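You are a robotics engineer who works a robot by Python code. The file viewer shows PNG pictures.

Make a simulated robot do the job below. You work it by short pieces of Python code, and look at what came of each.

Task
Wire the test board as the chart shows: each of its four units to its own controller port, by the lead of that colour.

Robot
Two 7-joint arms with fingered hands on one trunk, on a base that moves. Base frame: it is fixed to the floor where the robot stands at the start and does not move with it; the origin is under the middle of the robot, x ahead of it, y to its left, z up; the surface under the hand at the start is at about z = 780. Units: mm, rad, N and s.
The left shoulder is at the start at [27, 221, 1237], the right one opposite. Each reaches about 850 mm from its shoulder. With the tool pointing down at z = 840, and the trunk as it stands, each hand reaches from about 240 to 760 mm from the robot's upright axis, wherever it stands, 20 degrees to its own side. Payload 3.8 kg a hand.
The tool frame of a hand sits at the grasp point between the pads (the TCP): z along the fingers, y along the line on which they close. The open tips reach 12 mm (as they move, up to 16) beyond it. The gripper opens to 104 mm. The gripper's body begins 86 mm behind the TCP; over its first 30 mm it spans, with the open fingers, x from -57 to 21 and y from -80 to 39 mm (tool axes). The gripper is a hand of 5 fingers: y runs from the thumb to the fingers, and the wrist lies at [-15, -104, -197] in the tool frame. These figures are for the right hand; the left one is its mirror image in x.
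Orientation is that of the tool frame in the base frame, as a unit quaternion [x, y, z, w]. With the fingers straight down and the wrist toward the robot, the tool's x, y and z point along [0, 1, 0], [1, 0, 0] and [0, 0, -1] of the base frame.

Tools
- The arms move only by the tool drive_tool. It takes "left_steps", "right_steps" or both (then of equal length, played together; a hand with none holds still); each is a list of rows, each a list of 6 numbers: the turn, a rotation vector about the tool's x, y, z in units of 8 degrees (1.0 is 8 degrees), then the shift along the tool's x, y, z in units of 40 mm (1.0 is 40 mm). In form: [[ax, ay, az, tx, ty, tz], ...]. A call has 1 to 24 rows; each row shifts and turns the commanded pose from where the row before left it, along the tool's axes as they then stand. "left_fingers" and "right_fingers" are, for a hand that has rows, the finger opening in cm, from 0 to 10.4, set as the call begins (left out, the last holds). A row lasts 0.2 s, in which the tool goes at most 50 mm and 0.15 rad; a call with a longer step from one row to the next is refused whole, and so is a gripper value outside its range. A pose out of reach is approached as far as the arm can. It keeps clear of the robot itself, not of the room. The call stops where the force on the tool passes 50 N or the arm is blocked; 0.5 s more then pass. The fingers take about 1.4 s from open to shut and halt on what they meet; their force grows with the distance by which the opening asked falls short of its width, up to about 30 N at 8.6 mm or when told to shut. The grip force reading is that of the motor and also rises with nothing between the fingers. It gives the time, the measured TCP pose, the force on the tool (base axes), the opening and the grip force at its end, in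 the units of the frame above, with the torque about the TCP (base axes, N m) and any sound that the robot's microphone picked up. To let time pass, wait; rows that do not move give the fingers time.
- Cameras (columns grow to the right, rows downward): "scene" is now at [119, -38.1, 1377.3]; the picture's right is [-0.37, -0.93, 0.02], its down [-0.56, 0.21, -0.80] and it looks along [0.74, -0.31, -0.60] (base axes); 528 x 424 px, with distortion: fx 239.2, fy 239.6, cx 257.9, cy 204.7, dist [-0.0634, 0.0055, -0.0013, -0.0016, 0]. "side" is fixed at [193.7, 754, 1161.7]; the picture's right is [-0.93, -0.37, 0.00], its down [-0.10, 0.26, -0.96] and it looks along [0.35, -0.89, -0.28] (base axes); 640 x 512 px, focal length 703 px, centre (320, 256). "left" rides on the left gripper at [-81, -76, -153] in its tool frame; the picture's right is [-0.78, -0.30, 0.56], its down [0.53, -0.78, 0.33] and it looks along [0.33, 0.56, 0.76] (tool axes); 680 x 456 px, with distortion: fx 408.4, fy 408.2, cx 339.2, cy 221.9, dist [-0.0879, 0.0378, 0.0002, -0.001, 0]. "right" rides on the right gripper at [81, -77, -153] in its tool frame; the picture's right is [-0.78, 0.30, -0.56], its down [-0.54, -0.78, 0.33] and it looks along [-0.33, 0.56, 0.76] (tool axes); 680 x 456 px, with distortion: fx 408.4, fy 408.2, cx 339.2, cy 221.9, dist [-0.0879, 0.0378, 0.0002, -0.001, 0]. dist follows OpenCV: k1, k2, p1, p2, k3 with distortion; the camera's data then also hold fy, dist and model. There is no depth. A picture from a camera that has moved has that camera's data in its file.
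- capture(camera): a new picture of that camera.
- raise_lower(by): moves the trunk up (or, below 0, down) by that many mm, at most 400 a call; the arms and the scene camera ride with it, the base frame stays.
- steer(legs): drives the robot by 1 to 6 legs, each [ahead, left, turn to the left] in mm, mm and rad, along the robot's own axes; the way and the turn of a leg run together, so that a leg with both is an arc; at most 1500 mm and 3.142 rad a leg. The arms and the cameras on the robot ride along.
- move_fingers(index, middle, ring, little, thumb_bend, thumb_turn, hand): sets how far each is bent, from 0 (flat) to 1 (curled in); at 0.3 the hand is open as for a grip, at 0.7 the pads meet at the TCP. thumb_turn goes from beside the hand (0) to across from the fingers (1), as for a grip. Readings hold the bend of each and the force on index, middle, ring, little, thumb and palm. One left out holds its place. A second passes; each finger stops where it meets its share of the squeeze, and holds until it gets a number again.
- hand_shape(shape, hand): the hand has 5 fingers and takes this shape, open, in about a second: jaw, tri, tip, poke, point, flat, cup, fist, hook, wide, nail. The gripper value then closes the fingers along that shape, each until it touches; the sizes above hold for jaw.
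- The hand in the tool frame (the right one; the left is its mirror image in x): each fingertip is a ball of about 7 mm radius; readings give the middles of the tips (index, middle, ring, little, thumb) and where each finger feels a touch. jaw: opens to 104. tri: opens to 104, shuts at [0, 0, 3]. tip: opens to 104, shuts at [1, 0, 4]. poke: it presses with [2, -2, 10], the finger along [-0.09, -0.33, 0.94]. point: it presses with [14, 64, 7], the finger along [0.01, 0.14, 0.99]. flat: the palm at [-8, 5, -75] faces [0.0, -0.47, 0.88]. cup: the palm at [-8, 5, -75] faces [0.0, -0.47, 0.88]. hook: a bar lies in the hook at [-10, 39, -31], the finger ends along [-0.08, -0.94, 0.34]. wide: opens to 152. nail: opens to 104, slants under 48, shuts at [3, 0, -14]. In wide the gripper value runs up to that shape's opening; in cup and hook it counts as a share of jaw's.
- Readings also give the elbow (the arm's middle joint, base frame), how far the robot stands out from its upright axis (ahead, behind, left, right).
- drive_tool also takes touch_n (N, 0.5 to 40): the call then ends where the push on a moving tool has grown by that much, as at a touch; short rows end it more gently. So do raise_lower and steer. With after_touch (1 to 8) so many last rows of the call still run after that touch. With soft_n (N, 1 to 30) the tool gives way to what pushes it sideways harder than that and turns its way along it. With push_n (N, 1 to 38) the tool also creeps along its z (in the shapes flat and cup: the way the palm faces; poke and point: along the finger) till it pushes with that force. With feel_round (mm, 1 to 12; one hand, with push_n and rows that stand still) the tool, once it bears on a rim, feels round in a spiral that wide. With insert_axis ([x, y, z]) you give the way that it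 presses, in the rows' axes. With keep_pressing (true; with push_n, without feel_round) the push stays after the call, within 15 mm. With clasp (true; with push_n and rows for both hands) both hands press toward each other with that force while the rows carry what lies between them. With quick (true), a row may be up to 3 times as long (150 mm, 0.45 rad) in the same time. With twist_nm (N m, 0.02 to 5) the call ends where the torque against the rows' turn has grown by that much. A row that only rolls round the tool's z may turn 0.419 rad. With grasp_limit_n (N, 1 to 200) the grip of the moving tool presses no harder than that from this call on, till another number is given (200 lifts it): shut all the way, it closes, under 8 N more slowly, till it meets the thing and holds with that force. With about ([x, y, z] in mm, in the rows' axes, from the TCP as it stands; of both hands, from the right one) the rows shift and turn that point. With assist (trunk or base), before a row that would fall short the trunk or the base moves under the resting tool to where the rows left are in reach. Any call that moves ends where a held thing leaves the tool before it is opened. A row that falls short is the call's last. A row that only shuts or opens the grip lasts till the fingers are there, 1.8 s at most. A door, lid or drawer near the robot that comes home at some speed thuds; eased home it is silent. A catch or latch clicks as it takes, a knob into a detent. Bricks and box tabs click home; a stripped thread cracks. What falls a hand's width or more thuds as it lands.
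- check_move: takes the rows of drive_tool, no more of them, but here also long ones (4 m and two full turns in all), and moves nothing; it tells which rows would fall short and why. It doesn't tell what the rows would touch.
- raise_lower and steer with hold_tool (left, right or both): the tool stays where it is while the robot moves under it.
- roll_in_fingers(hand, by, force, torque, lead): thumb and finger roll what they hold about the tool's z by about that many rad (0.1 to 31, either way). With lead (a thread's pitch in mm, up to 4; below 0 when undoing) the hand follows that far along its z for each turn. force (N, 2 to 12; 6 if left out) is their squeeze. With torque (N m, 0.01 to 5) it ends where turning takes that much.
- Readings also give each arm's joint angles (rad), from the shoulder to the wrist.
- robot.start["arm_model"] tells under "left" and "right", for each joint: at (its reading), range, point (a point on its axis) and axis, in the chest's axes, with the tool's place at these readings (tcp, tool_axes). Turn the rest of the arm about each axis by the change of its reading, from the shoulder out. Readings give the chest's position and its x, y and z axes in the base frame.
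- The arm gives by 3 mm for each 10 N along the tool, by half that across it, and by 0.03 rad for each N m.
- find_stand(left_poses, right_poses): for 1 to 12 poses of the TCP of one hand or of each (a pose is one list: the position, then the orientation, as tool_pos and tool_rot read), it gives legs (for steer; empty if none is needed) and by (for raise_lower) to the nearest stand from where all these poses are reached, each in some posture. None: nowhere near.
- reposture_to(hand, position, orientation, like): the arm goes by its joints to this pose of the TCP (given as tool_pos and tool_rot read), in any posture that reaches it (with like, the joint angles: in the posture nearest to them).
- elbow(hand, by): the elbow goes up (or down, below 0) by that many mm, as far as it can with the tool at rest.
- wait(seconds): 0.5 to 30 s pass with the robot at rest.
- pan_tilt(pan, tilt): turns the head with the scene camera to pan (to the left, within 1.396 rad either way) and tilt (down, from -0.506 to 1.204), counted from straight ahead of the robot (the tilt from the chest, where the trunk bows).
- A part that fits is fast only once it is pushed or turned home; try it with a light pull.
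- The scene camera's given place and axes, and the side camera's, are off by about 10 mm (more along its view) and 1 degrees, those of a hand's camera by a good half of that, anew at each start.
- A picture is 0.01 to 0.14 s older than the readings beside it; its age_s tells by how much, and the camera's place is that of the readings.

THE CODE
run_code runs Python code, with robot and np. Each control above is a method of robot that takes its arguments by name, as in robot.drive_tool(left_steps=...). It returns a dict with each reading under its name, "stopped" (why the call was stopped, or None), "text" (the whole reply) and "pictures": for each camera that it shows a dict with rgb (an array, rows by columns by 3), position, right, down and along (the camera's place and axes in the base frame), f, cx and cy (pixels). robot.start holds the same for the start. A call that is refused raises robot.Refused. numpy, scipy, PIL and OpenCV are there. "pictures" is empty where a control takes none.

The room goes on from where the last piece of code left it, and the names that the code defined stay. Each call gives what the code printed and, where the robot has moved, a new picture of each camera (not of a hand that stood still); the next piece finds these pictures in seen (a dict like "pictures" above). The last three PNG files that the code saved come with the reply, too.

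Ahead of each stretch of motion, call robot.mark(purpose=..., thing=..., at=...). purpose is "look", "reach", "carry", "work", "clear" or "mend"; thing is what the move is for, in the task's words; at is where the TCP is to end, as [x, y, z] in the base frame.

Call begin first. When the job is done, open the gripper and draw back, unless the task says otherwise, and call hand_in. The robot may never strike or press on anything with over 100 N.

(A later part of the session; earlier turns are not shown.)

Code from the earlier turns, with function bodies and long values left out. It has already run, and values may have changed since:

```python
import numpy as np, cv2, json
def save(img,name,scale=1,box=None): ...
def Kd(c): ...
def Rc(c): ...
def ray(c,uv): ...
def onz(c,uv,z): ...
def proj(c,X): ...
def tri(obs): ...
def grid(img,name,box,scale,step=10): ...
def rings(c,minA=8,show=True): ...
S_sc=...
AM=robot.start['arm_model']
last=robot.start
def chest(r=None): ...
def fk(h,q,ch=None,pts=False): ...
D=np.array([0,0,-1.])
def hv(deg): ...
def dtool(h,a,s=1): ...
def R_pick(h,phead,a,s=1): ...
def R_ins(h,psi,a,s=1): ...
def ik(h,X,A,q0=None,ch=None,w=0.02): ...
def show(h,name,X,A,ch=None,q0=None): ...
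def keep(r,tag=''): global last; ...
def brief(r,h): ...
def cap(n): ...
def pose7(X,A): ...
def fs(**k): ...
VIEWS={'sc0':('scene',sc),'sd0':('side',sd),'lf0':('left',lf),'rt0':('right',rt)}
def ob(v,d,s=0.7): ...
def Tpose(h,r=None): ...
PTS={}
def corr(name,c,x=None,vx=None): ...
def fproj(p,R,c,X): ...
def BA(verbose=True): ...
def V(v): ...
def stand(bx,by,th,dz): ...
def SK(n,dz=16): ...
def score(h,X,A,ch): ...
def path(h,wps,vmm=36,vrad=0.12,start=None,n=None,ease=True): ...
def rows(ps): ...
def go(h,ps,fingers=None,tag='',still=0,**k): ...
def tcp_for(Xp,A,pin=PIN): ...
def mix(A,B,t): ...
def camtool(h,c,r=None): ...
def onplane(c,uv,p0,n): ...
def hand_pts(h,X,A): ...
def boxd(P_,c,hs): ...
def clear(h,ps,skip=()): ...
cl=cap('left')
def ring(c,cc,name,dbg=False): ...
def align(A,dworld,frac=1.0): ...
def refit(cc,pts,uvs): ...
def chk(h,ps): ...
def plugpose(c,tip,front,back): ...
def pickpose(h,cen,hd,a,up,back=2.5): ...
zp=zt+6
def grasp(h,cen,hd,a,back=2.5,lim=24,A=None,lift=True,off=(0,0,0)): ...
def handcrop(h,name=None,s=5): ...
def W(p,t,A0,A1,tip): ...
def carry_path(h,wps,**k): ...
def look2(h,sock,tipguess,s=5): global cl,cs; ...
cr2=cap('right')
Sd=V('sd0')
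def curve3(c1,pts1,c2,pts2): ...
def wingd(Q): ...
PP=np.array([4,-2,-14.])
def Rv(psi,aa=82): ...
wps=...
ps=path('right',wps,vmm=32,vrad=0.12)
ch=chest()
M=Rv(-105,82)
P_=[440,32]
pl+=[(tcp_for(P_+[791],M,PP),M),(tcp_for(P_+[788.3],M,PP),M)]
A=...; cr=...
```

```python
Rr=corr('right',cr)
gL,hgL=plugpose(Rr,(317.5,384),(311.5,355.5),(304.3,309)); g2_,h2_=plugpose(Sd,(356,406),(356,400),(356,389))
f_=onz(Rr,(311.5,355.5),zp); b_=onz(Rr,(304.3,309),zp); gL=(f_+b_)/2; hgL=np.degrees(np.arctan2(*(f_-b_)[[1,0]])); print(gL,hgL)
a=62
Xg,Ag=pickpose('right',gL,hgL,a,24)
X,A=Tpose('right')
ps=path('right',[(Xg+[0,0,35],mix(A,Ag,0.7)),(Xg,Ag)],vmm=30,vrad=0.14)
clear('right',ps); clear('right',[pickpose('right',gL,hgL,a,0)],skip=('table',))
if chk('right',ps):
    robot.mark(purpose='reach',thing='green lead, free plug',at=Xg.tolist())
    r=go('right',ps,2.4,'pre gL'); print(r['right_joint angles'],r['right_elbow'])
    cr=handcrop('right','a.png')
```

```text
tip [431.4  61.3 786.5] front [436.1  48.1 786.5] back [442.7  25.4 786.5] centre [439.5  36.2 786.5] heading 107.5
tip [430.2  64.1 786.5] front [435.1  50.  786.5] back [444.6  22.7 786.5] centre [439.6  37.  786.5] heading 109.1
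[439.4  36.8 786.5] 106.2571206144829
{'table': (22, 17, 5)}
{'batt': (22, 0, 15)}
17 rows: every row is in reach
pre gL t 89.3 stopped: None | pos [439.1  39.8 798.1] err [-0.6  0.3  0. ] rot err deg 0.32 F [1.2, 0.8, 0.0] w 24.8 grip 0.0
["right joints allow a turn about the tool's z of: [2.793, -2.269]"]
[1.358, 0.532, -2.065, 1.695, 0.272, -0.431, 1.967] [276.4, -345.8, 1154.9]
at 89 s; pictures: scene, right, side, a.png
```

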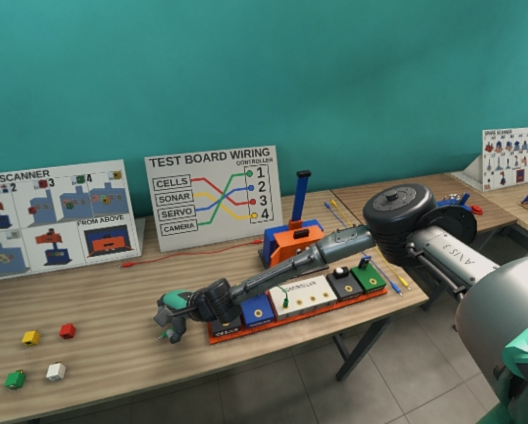

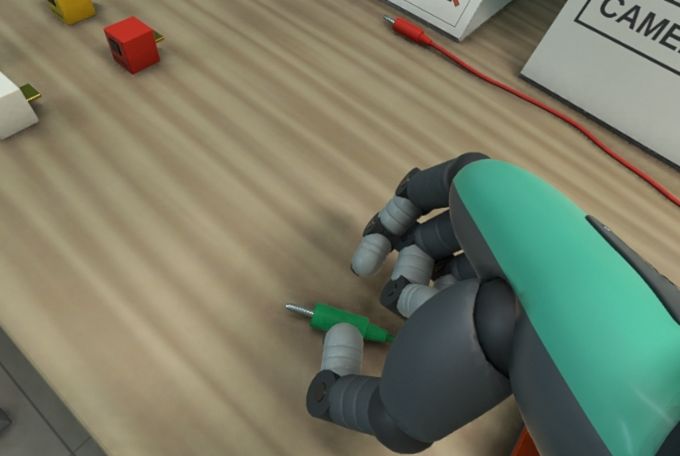

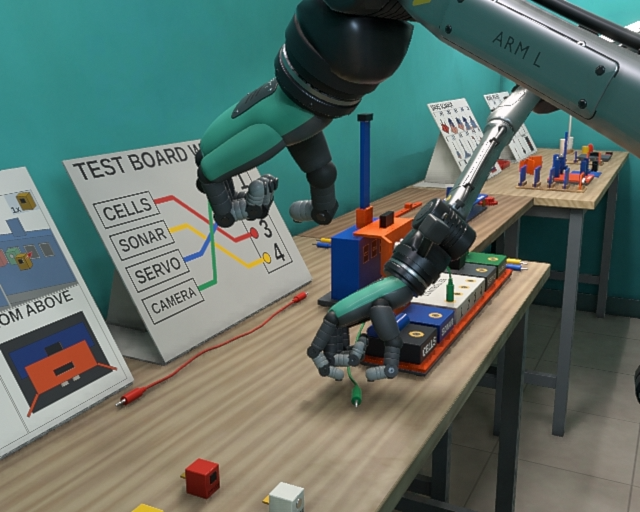

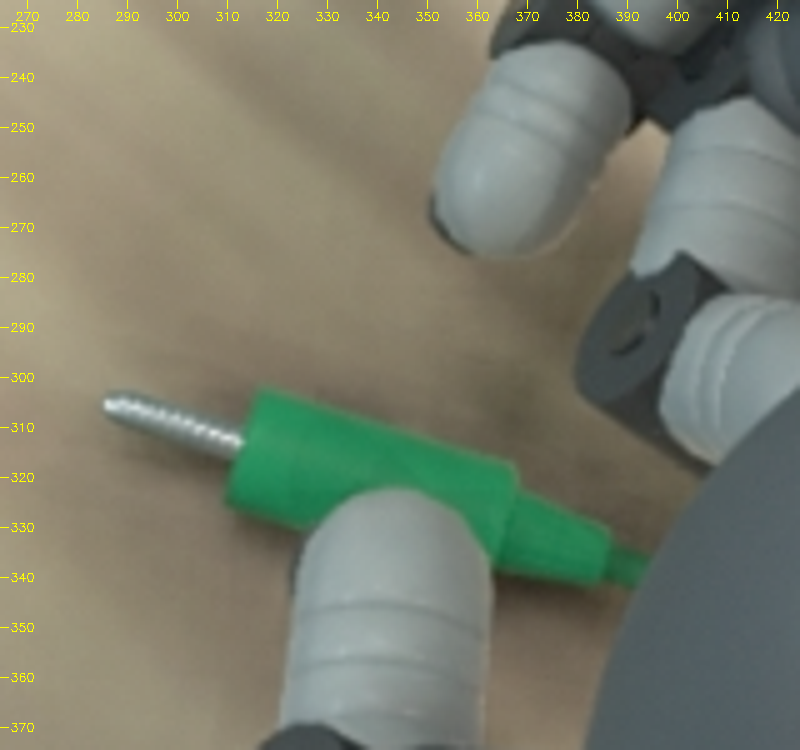

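```python
Rr=corr('right',cr)
gL,hgL=plugpose(Rr,(285,305),(313,313.7),(364.5,328.5))
def jac(h,q,ch):
    m=AM[h]; R=np.eye(3); t=np.zeros(3); ax=[];pp=[]
    for i in range(7):
        a_=np.array(m['axis'][i]); a_=a_/np.linalg.norm(a_); p=np.array(m['point'][i])
        ax.append(R@a_); pp.append(R@p+t)
        Ri=cv2.Rodrigues(a_*(q[i]-m['at'][i]))[0]; t=t+R@(p-Ri@p); R=R@Ri
    cp,cR=ch; x=R@np.array(m['tcp'])+t
    J=np.array([np.r_[cR@np.cross(a_,x-p)/1000,cR@a_] for a_,p in zip(ax,pp)]).T
    return cR@x+cp,cR@R@np.array(m['tool_axes']).T,J,cR@pp[3]+cp
def simq(h,ps,q=None,ch=None,out=False):
    ch=ch or chest(); q=np.array(q if q is not None else last[h+'_joint angles'],float); lo,hi=np.array(AM[h]['range']).T; tr=[]
    for X,A in ps[1:]:
        for it in range(6):
            x,a_,J,el=jac(h,q,ch); e=np.r_[(X-x)/1000,cv2.Rodrigues(A@a_.T)[0].ravel()]
            dq=J.T@np.linalg.solve(J@J.T+1e-4*np.eye(6),e); q=np.clip(q+dq*min(1,0.2/np.abs(dq).max()),lo,hi)
        tr.append((q.copy(),el,np.linalg.norm(e[:3])*1000))
    if out: print('end q',np.round(q,2).tolist(),'elbow',el.round(0),'max err %.0f'%max(t[2] for t in tr),'max j2 %.2f'%max(t[0][1] for t in tr),'min margin %.2f'%min(np.minimum(t[0]-lo,hi-t[0]).min() for t in tr))
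    return tr
simq('right',ps,[1.077,-0.283,-1.665,0.691,0.908,-1.827,2.965],out=True); print(last['right_joint angles'])
```

```text
tip [430.   63.2 786.5] front [434.5  50.  786.5] back [443.1  26.1 786.5] centre [438.9  37.8 786.5] heading 109.5
end q [1.4, 0.51, -2.12, 1.7, 0.23, -0.42, 2.06] elbow [ 284. -341. 1162.] max err 0 max j2 0.51 min margin 0.00
[1.358, 0.532, -2.065, 1.695, 0.272, -0.431, 1.967]
at 89 s; pictures: none, as the robot has not moved
```

```python
def swivel(h,q,dz,ch=None):
    ch=ch or chest(); q=np.array(q,float); X,A,J,el=jac(h,q,ch); z0=el[2]; lo,hi=np.array(AM[h]['range']).T
    for i in range(400):
        x,a_,J,el=jac(h,q,ch)
        if (el[2]-z0-dz)*np.sign(dz)>=0: break
        n=np.linalg.svd(J)[2][-1]; g=jac(h,q+n*1e-3,ch)[3][2]-el[2]
        if abs(g)<5e-3: break
        e=np.r_[(X-x)/1000,cv2.Rodrigues(A@a_.T)[0].ravel()]
        qn=q+n*0.02*np.sign(g*dz)+np.linalg.pinv(J)@e
        if (qn<lo).any() or (qn>hi).any(): break
        q=qn
    return q,el
Xg,Ag=pickpose('right',gL,hgL,a,0)
TIPR=np.array([28,-1.8,1.]); sk=PTS['camera']
Ai=R_ins('right',48,66)
def plan_g(X,A):
    w=[W([405,20,880],0.15,A,Ai,TIPR),W([378,-100,915],0.4,A,Ai,TIPR),W([362,-230,905],0.6,A,Ai,TIPR),W([358,-340,895],0.75,A,Ai,TIPR)]
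    p1=[(X,A),(X+[0,0,7],A)]+path('right',w,start=(X+[0,0,17],A),vmm=32,vrad=0.11)
    p2=path('right',[W([372,-450,885],0.92,A,Ai,TIPR),W(sk+[8,4,36],1,A,Ai,TIPR),W(sk+[0,0,12],1,A,Ai,TIPR)],start=p1[-1],vmm=28)
    return p1,p2
p1,p2=plan_g(Xg,Ag)
for dz in (0,-100,-160,-200):
    q,el=swivel('right',last['right_joint angles'],dz) if dz else (np.array(last['right_joint angles']),None)
    print(dz,np.round(q,2).tolist(),el); simq('right',[None,(Xg,Ag)]+p1[1:]+p2[1:],q,out=True)
print([np.round(X+A@np.array([-15,-104,-197])).tolist() for X,A in (p1+p2)[::3]]); clear('right',p1+p2)
```

```text
0 [1.36, 0.53, -2.06, 1.7, 0.27, -0.43, 1.97] None
end q [2.31, 2.47, -2.57, 1.91, -0.76, 0.08, 0.25] elbow [-126. -415. 1080.] max err 63 max j2 2.47 min margin 0.00
-100 [0.81, 0.61, -1.38, 1.7, 0.54, -0.61, 1.17] [ 206.2 -362.7 1052.9]
end q [0.93, 1.7, -1.94, 1.89, -1.33, -0.76, 1.5] elbow [  13. -513. 1236.] max err 0 max j2 1.84 min margin 0.01
-160 [0.45, 0.47, -0.93, 1.7, 0.55, -0.77, 0.77] [ 146.7 -331.2  993. ]
end q [0.23, 1.7, -1.29, 1.89, -1.29, -0.83, 1.53] elbow [  34. -514. 1247.] max err 0 max j2 1.86 min margin 0.01
-200 [0.18, 0.19, -0.55, 1.7, 0.47, -0.94, 0.38] [  88.  -260.3  952.8]
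end q [-0.84, 0.72, 0.45, 1.89, -0.3, 0.07, -0.18] elbow [-121. -422. 1084.] max err 0 max j2 1.13 min margin 0.01
[[376.0, -94.0, 941.0], [370.0, -94.0, 977.0], [332.0, -110.0, 1064.0], [290.0, -154.0, 1104.0], [252.0, -214.0, 1099.0], [222.0, -281.0, 1081.0], [203.0, -340.0, 1061.0], [201.0, -374.0, 1048.0], [190.0, -442.0, 1011.0], [175.0, -476.0, 951.0]]
{'table': (-2, 0, 5), 'batt': (23, 0, 15)}
at 89 s; pictures: none, as the robot has not moved
```

```python
r=keep(robot.elbow(hand='right',by=-200),'elbow'); print(r['stopped'],r['time_s'],r['right_joint angles'],r['right_elbow'],r['right_tool_pos'])
r=grasp('right',gL,hgL,a,back=2.5,lim=22)
cr=handcrop('right','a.png')
```

```text
None 91.7 [0.215, 0.243, -0.602, 1.693, 0.49, -0.915, 0.443] [97.3, -276.8, 957.6] [439.6, 39.8, 798.1]
down t 92.7 stopped: None | pos [439.5  40.9 776. ] err [ 0.5  0.4 -0.1] rot err deg 0.26 F [0.2, 0.4, -0.9] w 24.8 grip 0.1
["right joints allow a turn about the tool's z of: [1.222, -1.92]"]
press F [-1.1, -0.4, 4.4] [0.8, 0.0, 0.1, 0.0, 3.7, 0.0] tips [array([459.8,  42.2, 786.7]), array([423.5,  27.8, 788.4])] [[-2.8, 22.3, -7.9], None, None, None, [-1.6, -21.5, -8.3]]
shut None w 5.3 [12.7, 0.0, 0.1, 0.0, 13.4, 0.0] [-0.2, -0.4, 2.5] [4.6, 8.1, -13.8] [2.4, -12.9, -15.3] [[4.9, 3.8, -12.8], None, None, None, [4.2, -7.5, -11.9]]
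at 95 s; pictures: scene, right, side, a.png
```

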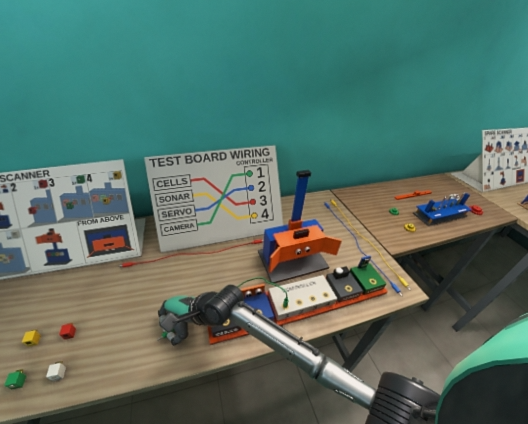

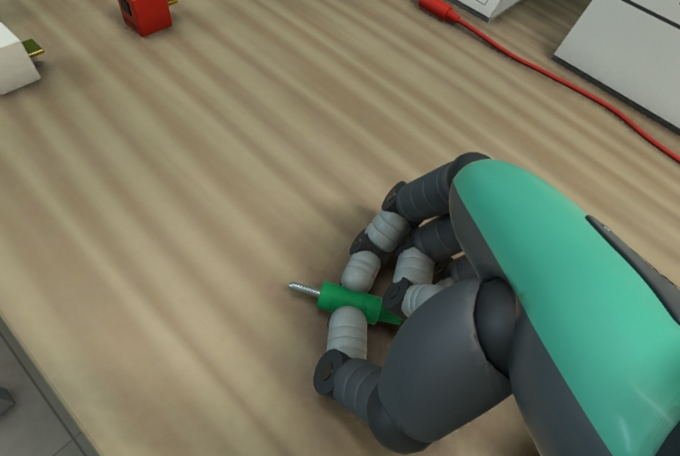

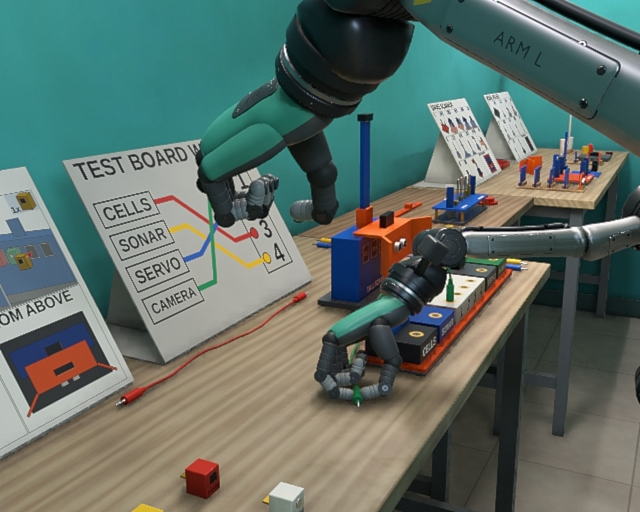

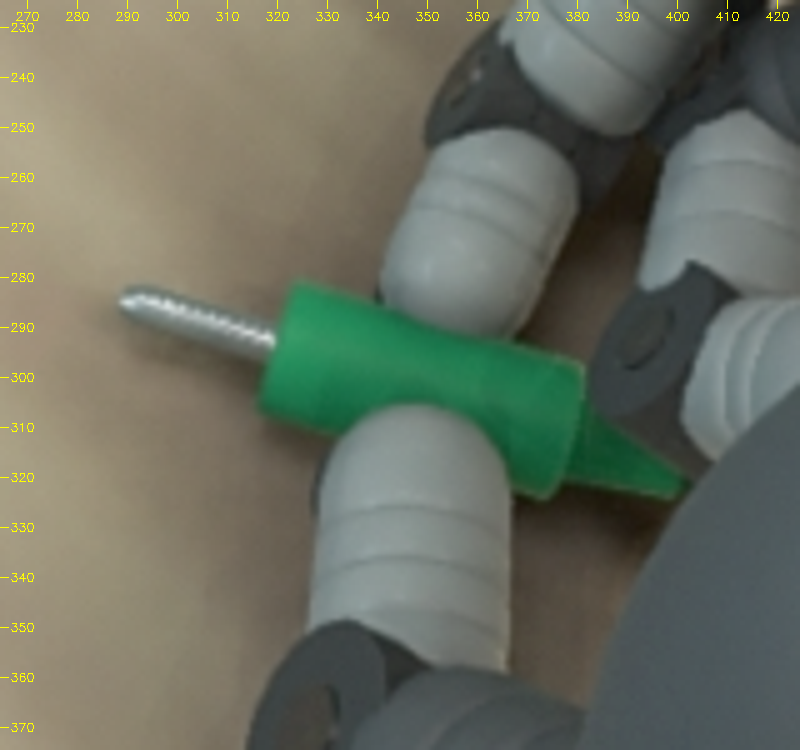

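```python
X,A=Tpose('right'); Rr=corr('right',cr)
TIPR=A.T@(onz(Rr,(288,284.3),zp)-X); print(TIPR)
def Wm(p,M): return (tcp_for(p,M,TIPR),M)
def plan_g(xm,zm):
    Am=R_ins('right',42,50)
    w=[Wm([400,30,875],mix(A,Am,0.2)),Wm([xm+15,-90,zm+10],mix(A,Am,0.6)),Wm([xm,-220,zm],mix(A,Am,0.95)),Wm([xm,-330,zm-5],R_ins('right',45,56))]
    p1=[(X,A),(X+[0,0,7],A)]+path('right',w,start=(X+[0,0,17],A),vmm=32,vrad=0.11)
    p2=path('right',[Wm([370,-450,875],R_ins('right',47,63)),Wm(sk+[6,4,34],Ai),Wm(sk+[0,0,12],Ai)],start=p1[-1],vmm=28)
    return p1,p2
for xm,zm in ((345,880),(355,885)):
    p1,p2=plan_g(xm,zm); simq('right',p1+p2[1:],out=True); chk('right',p1); chk('right',p1+p2[1:]); clear('right',p1+p2)
```

```text
[26.  -2.8  0.1]
end q [-0.33, 1.73, -0.79, 1.89, -1.24, -0.91, 1.56] elbow [  57. -512. 1254.] max err 0 max j2 1.89 min margin 0.01
19 rows: every row is in reach
28 rows: every row is in reach
{'table': (-2, 0, 5), 'batt': (24, 0, 15)}
end q [-0.32, 1.73, -0.8, 1.89, -1.24, -0.9, 1.56] elbow [  56. -512. 1254.] max err 0 max j2 1.88 min margin 0.02
19 rows: every row is in reach
28 rows: every row is in reach
{'table': (-2, 0, 5), 'batt': (24, 0, 15)}
at 95 s; pictures: scene, side
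```

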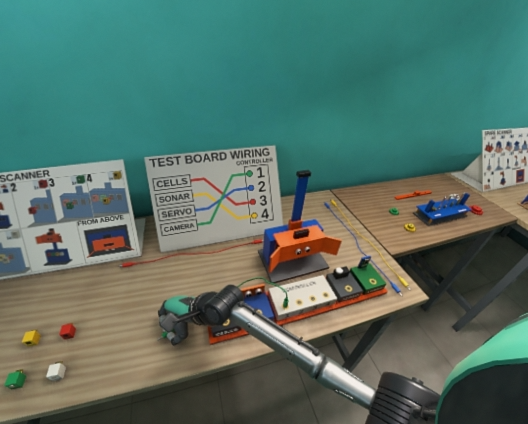

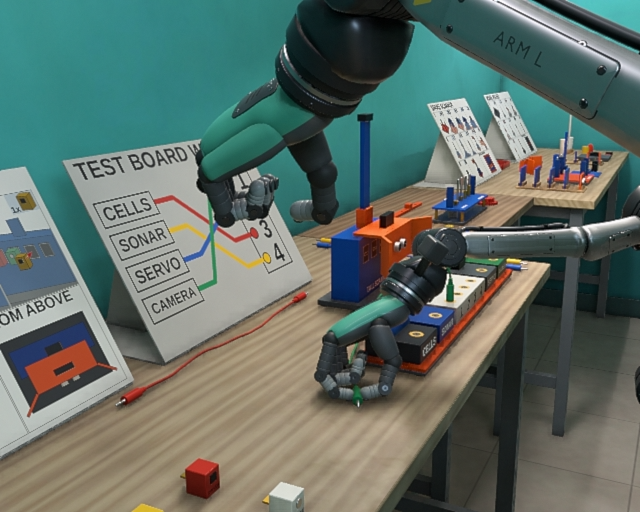

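```python
def plan_g(xm,zm,psi,am,psi_end=48):
    Am=R_ins('right',psi,am); Ai=R_ins('right',psi_end,66)
    w=[Wm([400,30,875],mix(A,Am,0.2)),Wm([xm+15,-90,zm+10],mix(A,Am,0.6)),Wm([xm,-220,zm],mix(A,Am,0.95)),Wm([xm,-330,zm-5],mix(Am,Ai,0.35))]
    p1=[(X,A),(X+[0,0,7],A)]+path('right',w,start=(X+[0,0,17],A),vmm=32,vrad=0.11)
    p2=path('right',[Wm([370,-450,875],mix(Am,Ai,0.8)),Wm(sk+[6,4,34],Ai),Wm(sk+[0,0,12],Ai)],start=p1[-1],vmm=28)
    return p1,p2
for psi,am,pe in ((42,20,48),(20,50,48),(65,50,55),(75,30,60),(75,60,70),(55,30,65)):
    p1,p2=plan_g(352,882,psi,am,pe); print(psi,am,pe,end=' '); tr=simq('right',p1+p2[1:],out=True); print('   mid',np.round(tr[len(p1)-2][0],2).tolist(),tr[len(p1)-2][1].round(0))
```

```text
42 20 48 end q [-0.84, 0.72, 0.44, 1.89, -0.15, 0.06, -0.32] elbow [-120. -423. 1084.] max err 0 max j2 1.32 min margin 0.10
   mid [-0.99, 1.13, 0.46, 2.37, 0.3, -0.6, -0.01] [ -58. -490. 1157.]
20 50 48 end q [-0.16, 1.71, -0.94, 1.89, -1.26, -0.88, 1.54] elbow [  48. -513. 1250.] max err 0 max j2 1.83 min margin 0.07
   mid [-0.06, 1.44, -0.79, 2.42, -0.46, -1.24, 0.73] [  41. -507. 1178.]
65 50 55 end q [-0.42, 1.76, -0.74, 1.83, -1.42, -0.91, 1.7] elbow [  63. -511. 1259.] max err 0 max j2 1.96 min margin 0.04
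   mid [-0.4, 1.91, -0.61, 2.35, -0.98, -0.8, 1.27] [  85. -501. 1300.]
75 30 60 end q [2.45, 2.57, -2.57, 1.78, -1.04, 0.5, 0.38] elbow [-115. -393. 1047.] max err 12 max j2 2.57 min margin 0.00
   mid [0.85, 1.8, -1.55, 2.28, -0.55, -0.12, 0.79] [   2. -512. 1263.]
75 60 70 end q [-0.68, 0.66, 0.56, 1.67, -0.87, 0.69, 0.22] elbow [-103. -413. 1058.] max err 0 max j2 1.42 min margin 0.00
   mid [-1.07, 0.9, 0.44, 2.26, -1.04, 0.09, 0.57] [-117. -456. 1140.]
55 30 65 end q [-1.01, 1.02, 0.45, 1.72, 0.18, 0.42, -0.51] elbow [ -84. -476. 1145.] max err 106 max j2 1.42 min margin 0.00
   mid [-1.15, 1.14, 0.59, 2.34, 0.38, -0.33, -0.28] [ -63. -493. 1177.]
at 95 s; pictures: none, as the robot has not moved
```

```python
p1,p2=plan_g(350,880,42,58,48); simq('right',p1+p2[1:],out=True); clear('right',p1+p2)
if chk('right',p1) and chk('right',p1+p2[1:]):
    robot.mark(purpose='carry',thing='green lead, plug to the CAMERA socket',at=p2[-1][0].tolist())
    r=go('right',p1,None,'carry gL'); print(r['right_finger forces'],r['right_joint angles'],r['right_elbow'])
    grid(cap('side')['rgb'],'b.png',(340,170,540,350),5.5)
    grid(cap('scene')['rgb'],'a.png',(220,210,380,340),7)
```

```text
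end q [-0.22, 1.72, -0.89, 1.89, -1.25, -0.89, 1.55] elbow [  51. -513. 1251.] max err 0 max j2 1.85 min margin 0.04
{'table': (-2, 0, 5), 'batt': (24, 0, 15)}
20 rows: every row is in reach
29 rows: every row is in reach
carry gL t 99.7 stopped: None | pos [ 362.7 -336.9  896. ] err [ 2.   0.3 -1.8] rot err deg 0.22 F [0.1, 0.5, 0.3] w 4.1 grip 9.6
["right joints allow a turn about the tool's z of: [3.665, -2.269]"]
[9.9, 0.1, 0.0, 0.1, 9.7, 0.0] [-0.188, 1.573, -0.761, 2.396, -0.717, -1.054, 0.824] [43.1, -510.4, 1210.1]
at 100 s; pictures: scene, right, side, b.png, a.png
```

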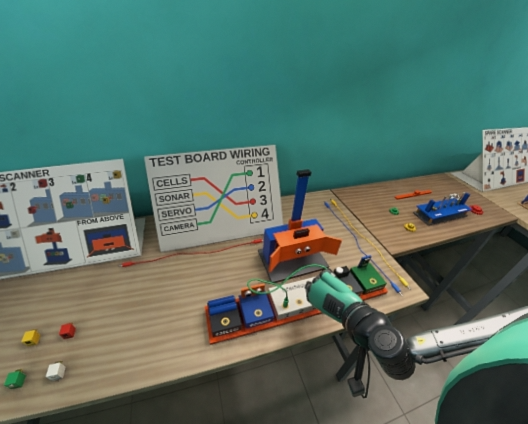

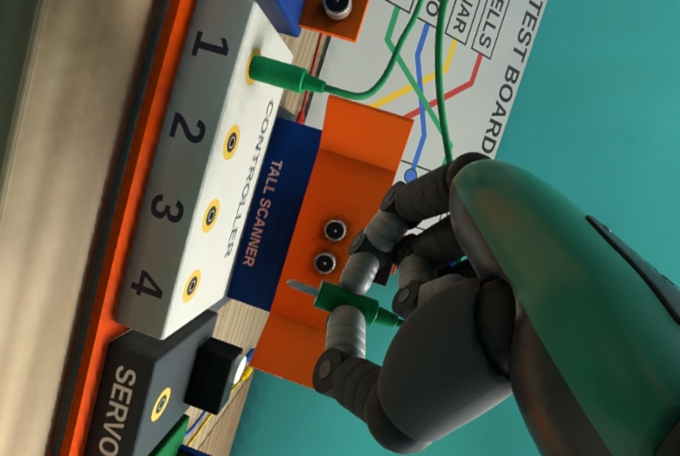

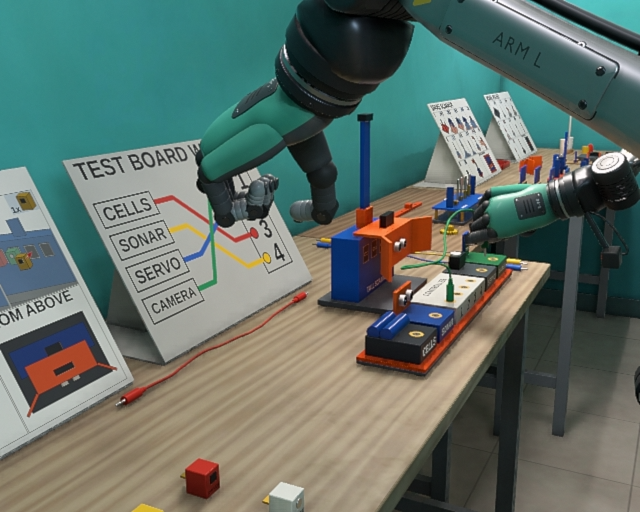

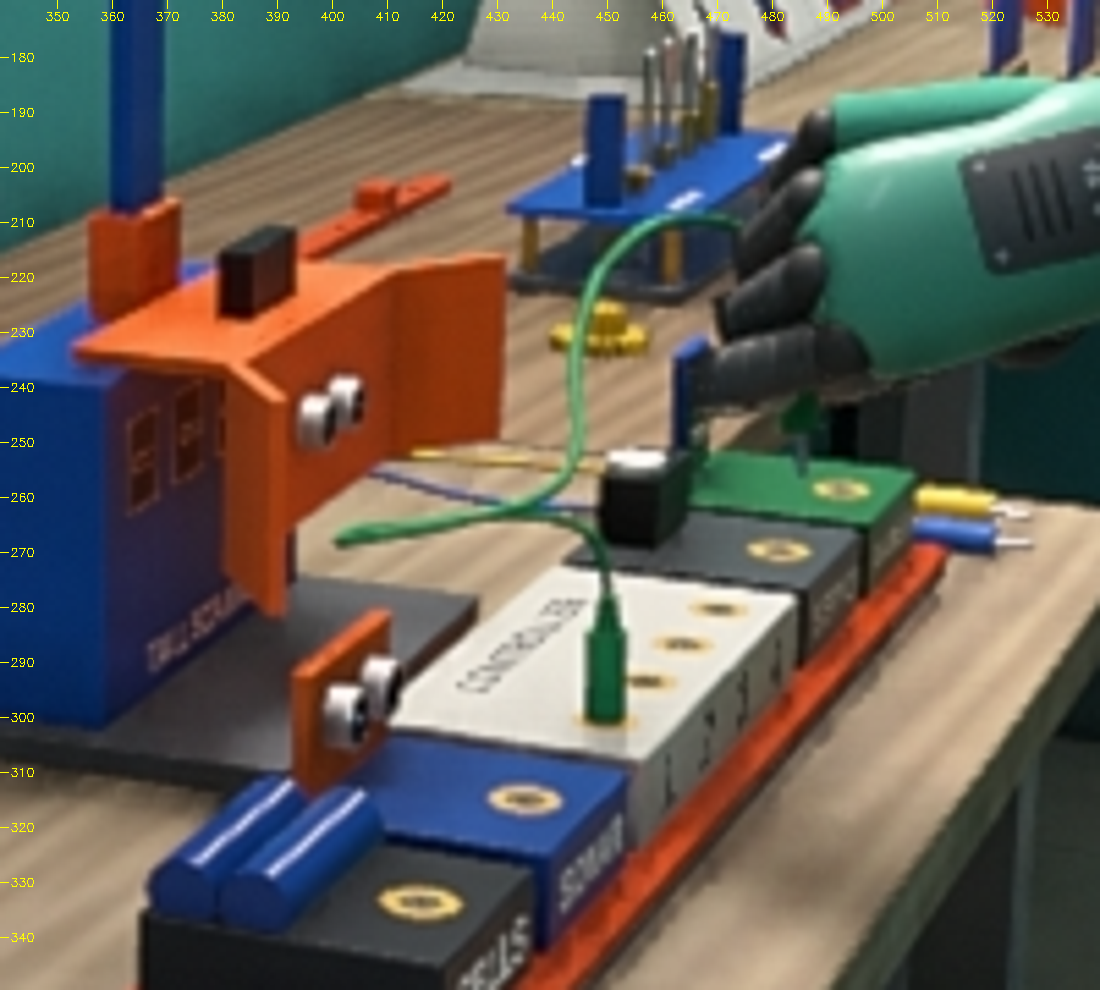

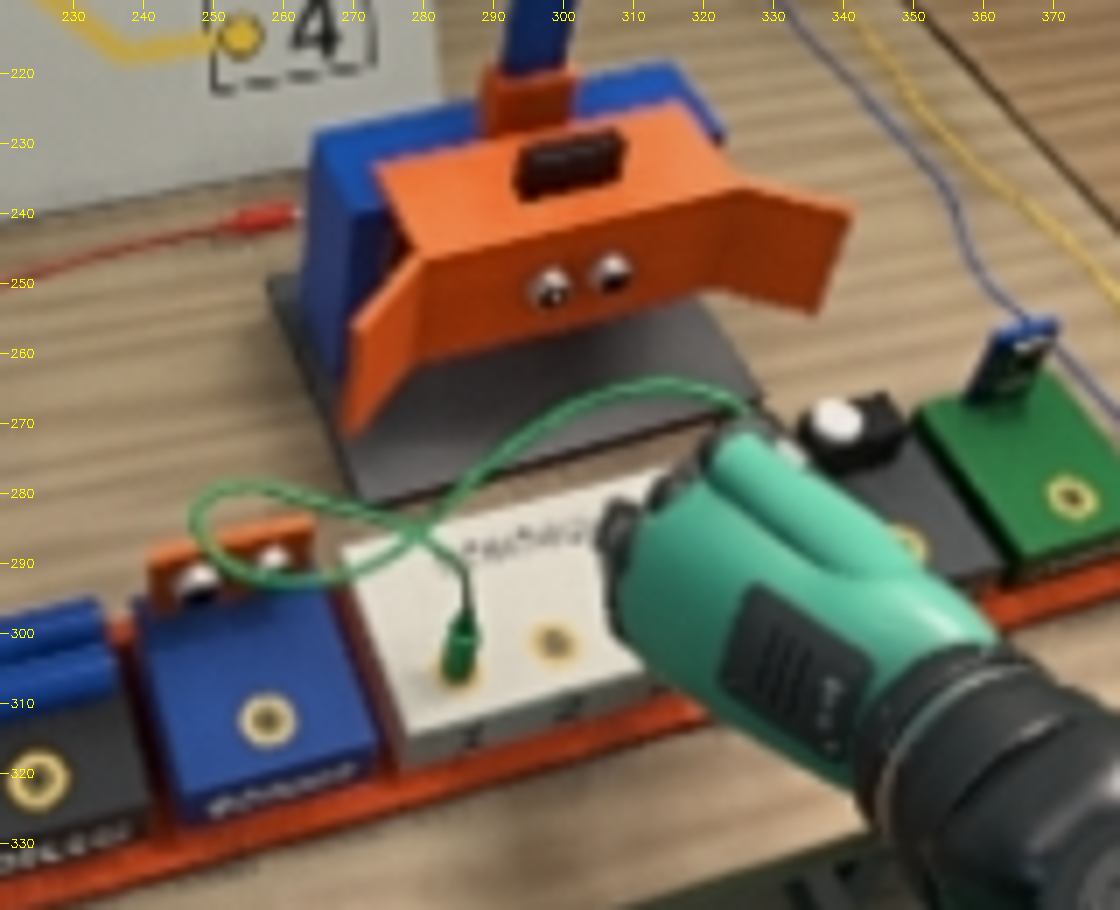

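```python
cr=cap('right'); VIEWS['rt4']=('right',cr); Rr=corr('right',cr)
res={n:ring(cr,Rr,n) for n in ['p2','p3','p4','servo']}; print(res)
ob('rt4',{n:v[0] for n,v in res.items() if v is not None and 8<v[1]<10},0.4)
VIEWS['rt2']=('right',cr2); r_=ring(cr2,corr('right',cr2),'camera'); r2_=ring(cr2,corr('right',cr2),'servo'); print(r_,r2_)
ob('rt2',{'camera':(265,275),'servo':(328.5,103)},0.7)
BA()
for n in S_sc: print(n,PTS[n])
Sd=V('sd0'); X,A=Tpose('right')
tip,e=tri([(V('rt4'),(287,282)),(Sd,(485.3,256))]); print('tip tool',A.T@(tip-X),e)
handcrop('right','a.png')
```

```text
{'p2': (array([231.1, 142. ]), np.float64(9.020124916563834), array([-1. , -0.3,  0. ])), 'p3': (array([210.6, 215.4]), np.float64(8.94692361200947), array([-0.9, -0.1,  0. ])), 'p4': (array([191.6, 285.5]), np.float64(8.842405372090985), array([-0.8, -0.2,  0. ])), 'servo': (array([160.8, 403.7]), np.float64(9.897752819756258), array([-1.8,  0.2,  0. ]))}
(array([271.3, 288.9]), np.float64(21.339158265674836), array([ 38. , -18.4,   0. ])) (array([328.6, 102.5]), np.float64(10.43871763883723), array([ 2.4, -0.3,  0. ]))
sc0 rms 0.37 []
sd0 rms 0.38 [('ch2BR', [0.2, 1.8]), ('ctlFL', [1.7, -0.6])]
lf0 rms 0.41 []
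rt0 rms 0.34 []
lf1 rms 0.28 []
lf2 rms 0.33 []
lf5 rms 0.27 []
lf7 rms 0.29 []
rt1 rms 0.31 []
rt4 rms 0.07 []
rt2 rms 0.10 []
{'scene': [-0.26, 0.05, -0.79, 9.29, -1.15, 11.78], 'side': [0.82, -0.48, 0.38, 0.01, -0.51, -4.21], 'left': [-0.02, -0.08, 0.35, 1.68, 2.03, 11.08], 'right': [-0.24, 0.19, -0.44, -1.57, -4.59, 3.36]} {'sock': np.float64(819.2496237805091), 'table': np.float64(780.4424323538751)}
cells [402.2 -97.  819.3]
sonar [ 395.2 -176.9  819.2]
p1 [ 389.1 -246.3  819.4]
p2 [ 385.5 -284.1  819.3]
p3 [ 382.2 -322.   819.3]
p4 [ 378.7 -360.   819.2]
servo [ 372.7 -430.1  819.2]
camera [ 365.3 -509.6  819.2]
tip tool [28.1 -2.8  1. ] [0.3, 0.3]
at 100 s; pictures: a.png
```

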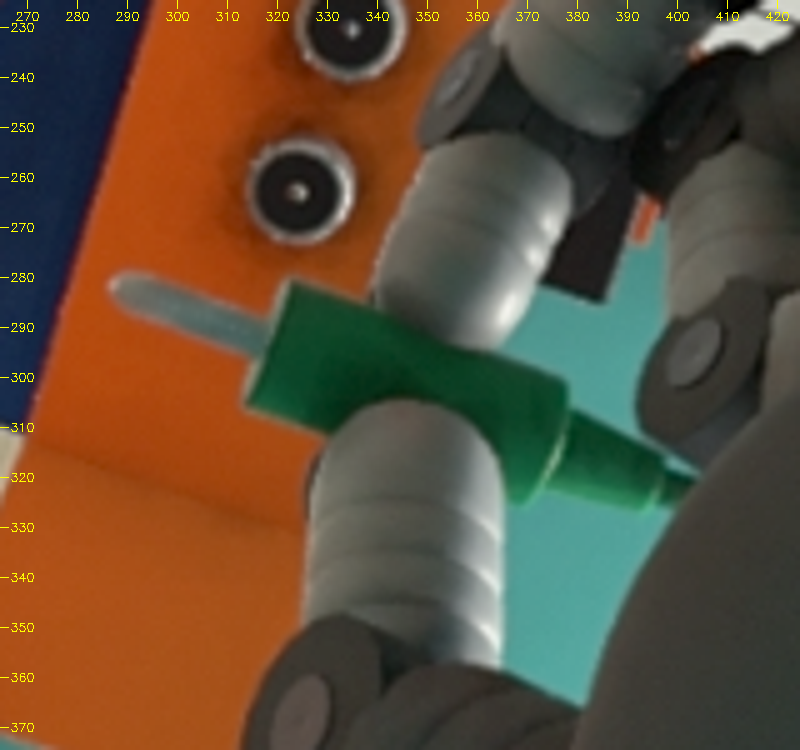

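```python
TIPR=np.array([28,-2.7,0.6]); sk=PTS['camera']; Ai=R_ins('right',48,65)
pa=path('right',[Wm([368,-425,872],mix(A,Ai,0.7))],vmm=28)
pb=path('right',[Wm(sk+[5,22,32],Ai),Wm(sk+[0,0,11],Ai)],start=pa[-1],vmm=16)
if chk('right',pa+pb[1:]):
    r=go('right',pa,None,'carry')
    if not r['stopped'] and np.linalg.norm(r['right_ft_force'])<2.5:
        pb=path('right',[Wm(sk+[5,22,32],Ai),Wm(sk+[0,0,11],Ai)],vmm=16)
        r=go('right',pb,None,'carry',touch_n=2.5)
    print(r['right_finger forces'],r['right_joint angles'])
    X,A=Tpose('right'); look2('right','camera',X+A@TIPR)
    grid(cap('scene')['rgb'],'c.png',(240,220,400,330),6)
```

```text
13 rows: every row is in reach
carry t 101.3 stopped: None | pos [ 377.8 -432.7  898.7] err [-0.7 -1.6  1.3] rot err deg 0.24 F [1.2, -0.1, 1.3] w 4.1 grip 9.6
["right joints allow a turn about the tool's z of: [4.014, -1.222]"]
carry t 105.5 stopped: None | pos [ 376.1 -514.5  855.3] err [ 0.6  0.7 -0.5] rot err deg 0.52 F [0.2, 0.5, -0.9] w 4.0 grip 9.8
["right joints allow a turn about the tool's z of: [5.061, -1.396]"]
[9.3, 0.0, 0.0, 0.0, 9.1, 0.0] [-0.202, 1.737, -0.894, 1.899, -1.241, -0.859, 1.564]
hand px: tip guess [288.9 280.8] socket [264.9 273.7] | side px: tip [492.4 253.1] socket [492.4 258.7]
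at 106 s; pictures: scene, right, side, a.png, b.png, c.png
```

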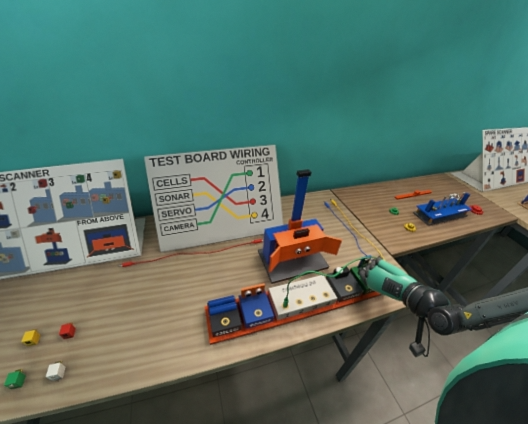

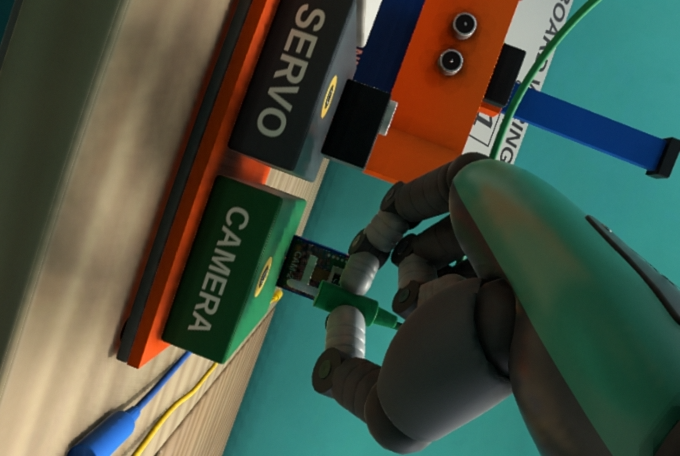

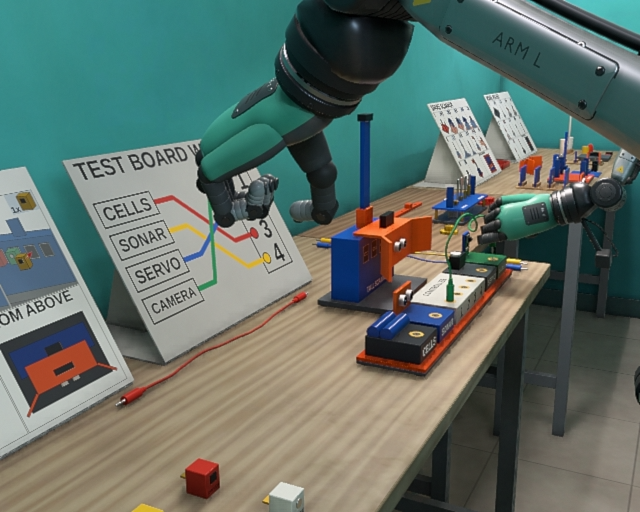

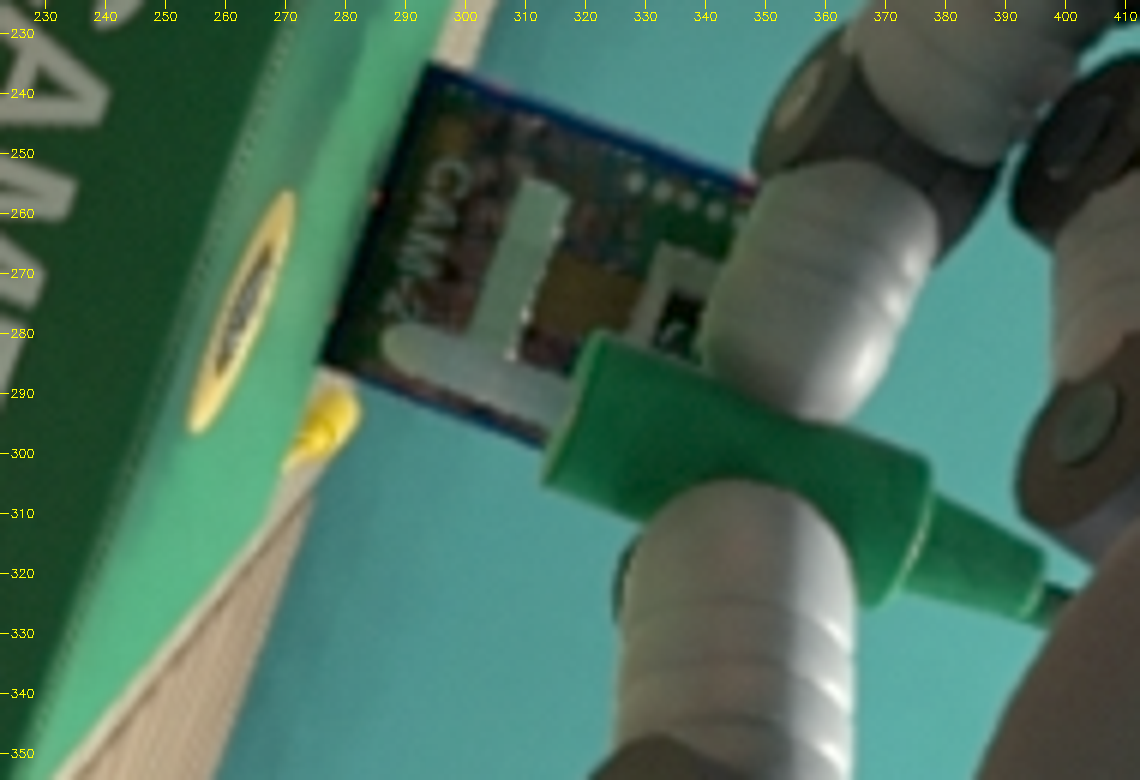

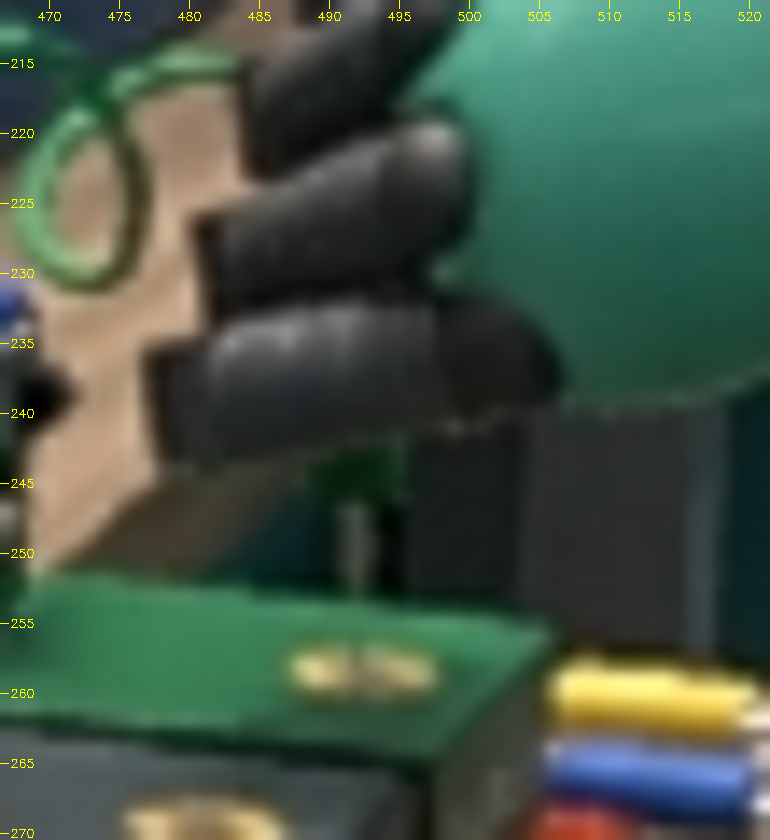

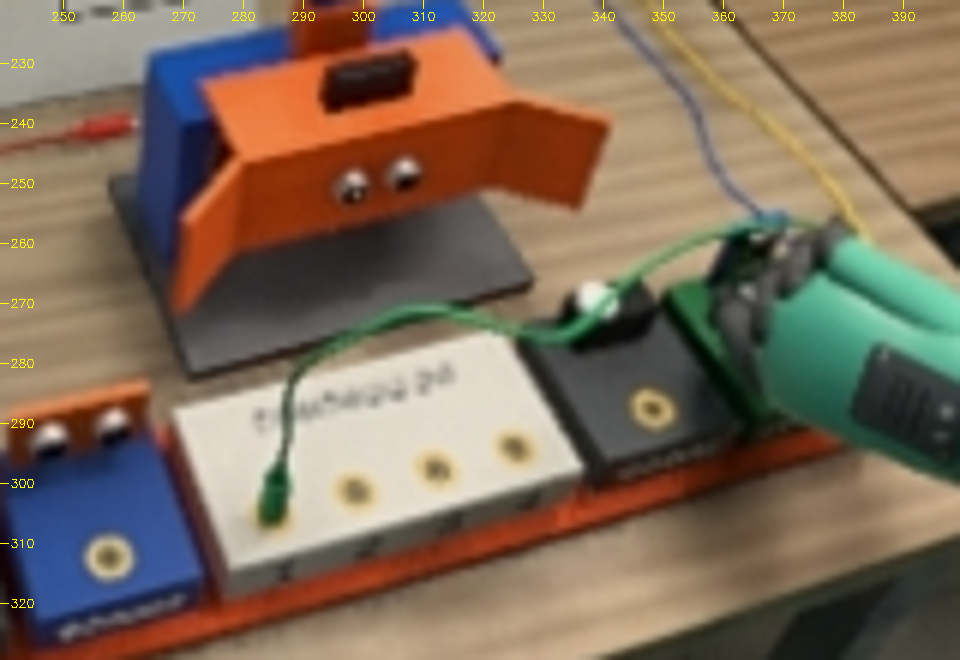

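```python
def relpos(h,c,sock,sock_px,tip_px,rear_px,side_tip,side_sock=None,side_rear=None):
    cc=corr(h,c); o,v=ray(cc,sock_px); P_=PTS[sock]
    sh=(P_-o)-v*((P_-o)@v); d=dict(cc); d['position']=cc['position']+sh
    Sd=V('sd0'); ds=(proj(Sd,P_)[0]-np.array(side_sock)) if side_sock is not None else 0
    X,A=Tpose(h)
    t_y=onplane(d,tip_px,X+sh+A@np.array([0,-2.3,0]),A[:,1]); r_y=onplane(d,rear_px,X+sh+A@np.array([0,-2.3,0]),A[:,1])
    dd=(t_y-r_y)/np.linalg.norm(t_y-r_y)
    print('view shift',sh,'| pinch-plane estimate: off',t_y-P_,'axis',np.round(dd,3).tolist())
    t=t_y
    if side_tip is not None:
        t,e=tri([(d,tip_px),(Sd,np.array(side_tip)+ds)]); print('triangulated: off',t-P_,e,'tip in tool',A.T@(t-X-sh))
    if side_rear is not None:
        r_,e=tri([(d,rear_px),(Sd,np.array(side_rear)+ds)]); dd=(t-r_)/np.linalg.norm(t-r_); print('axis',np.round(dd,3).tolist(),e)
    return t-P_,dd
off,dd=relpos('right',cl,'camera',(262.7,276.5),(286.3,281.3),(394.5,322.5),(492,253),(492.4,258.6))
```

```text
view shift [0.5 1.3 0.4] | pinch-plane estimate: off [3.1 0.7 9.9] axis [-0.013, 0.008, -1.0]
triangulated: off [ 1.1  1.3 10.4] [0.4, 0.4] tip in tool [28.3 -3.2  1.4]
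at 106 s; pictures: none, as the robot has not moved
```

```python
def feed(h,off,sock,depth=5.0,Anew=None,tipT=None):
    X,A=Tpose(h); cx=np.array([-off[0],-off[1],0]); H=off[2]
    zs=[max(H-5,1.0)*0.6,max(H-3.5,1.5),H,H+depth*0.5,H+depth]
    if Anew is None: ps=[(X,A)]+[(X+cx+[0,0,-z],A) for z in zs]
    else:
        T0=X+A@tipT; ps=[(X,A)]+[(T0+cx+[0,0,-z]-M@tipT,M) for z,M in zip(zs,[mix(A,Anew,0.6)]+[Anew]*4)]
    r=go(h,ps,None,'feed',touch_n=5)
    X2,A2=Tpose(h); tt=tipT if tipT is not None else np.zeros(3)
    dz=(X+A@tt)[2]-(X2+A2@tt)[2]-H; print('tip depth %.1f'%dz,r[h+'_finger forces'])
    return r,dz
def home(h,n=9,f=20,shift=(0,0,0)):
    X,A=Tpose(h); dn=(A.T@D).tolist()
    rw=[[0,0,0]+(A.T@np.array(shift,float)/40).tolist()]+[[0]*6]*(n-1)
    r=keep(robot.drive_tool(**{h+'_steps':rw},push_n=f,insert_axis=dn),'home')
    print('home t',r['time_s'],r['stopped'],'F',r[h+'_ft_force'],r[h+'_finger forces'],'moved',Tpose(h)[0]-X,[l for l in r['text'].split('\n') if 'heard' in l])
    return r
robot.mark(purpose='work',thing='green lead, plug into the CAMERA socket',at=(X+[0,0,-24]).tolist())
r,dz=feed('right',np.array([1.4,1.2,10.3]),'camera')
X,A=Tpose('right'); look2('right','camera',X+A@TIPR)
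```

```text
feed t 107.0 stopped: None | pos [ 375.1 -515.2  841.7] err [0.4 0.5 1.7] rot err deg 0.27 F [1.3, 0.9, 4.4] w 4.2 grip 17.6
["right joints allow a turn about the tool's z of: [5.061, -1.571]"]
tip depth 3.3 [12.2, 0.1, 0.1, 0.1, 10.1, 0.0]
hand px: tip guess [288.  282.7] socket [295.  285.1] | side px: tip [492.5 260.3] socket [492.4 258.7]
at 107 s; pictures: scene, right, side, a.png, b.png
```

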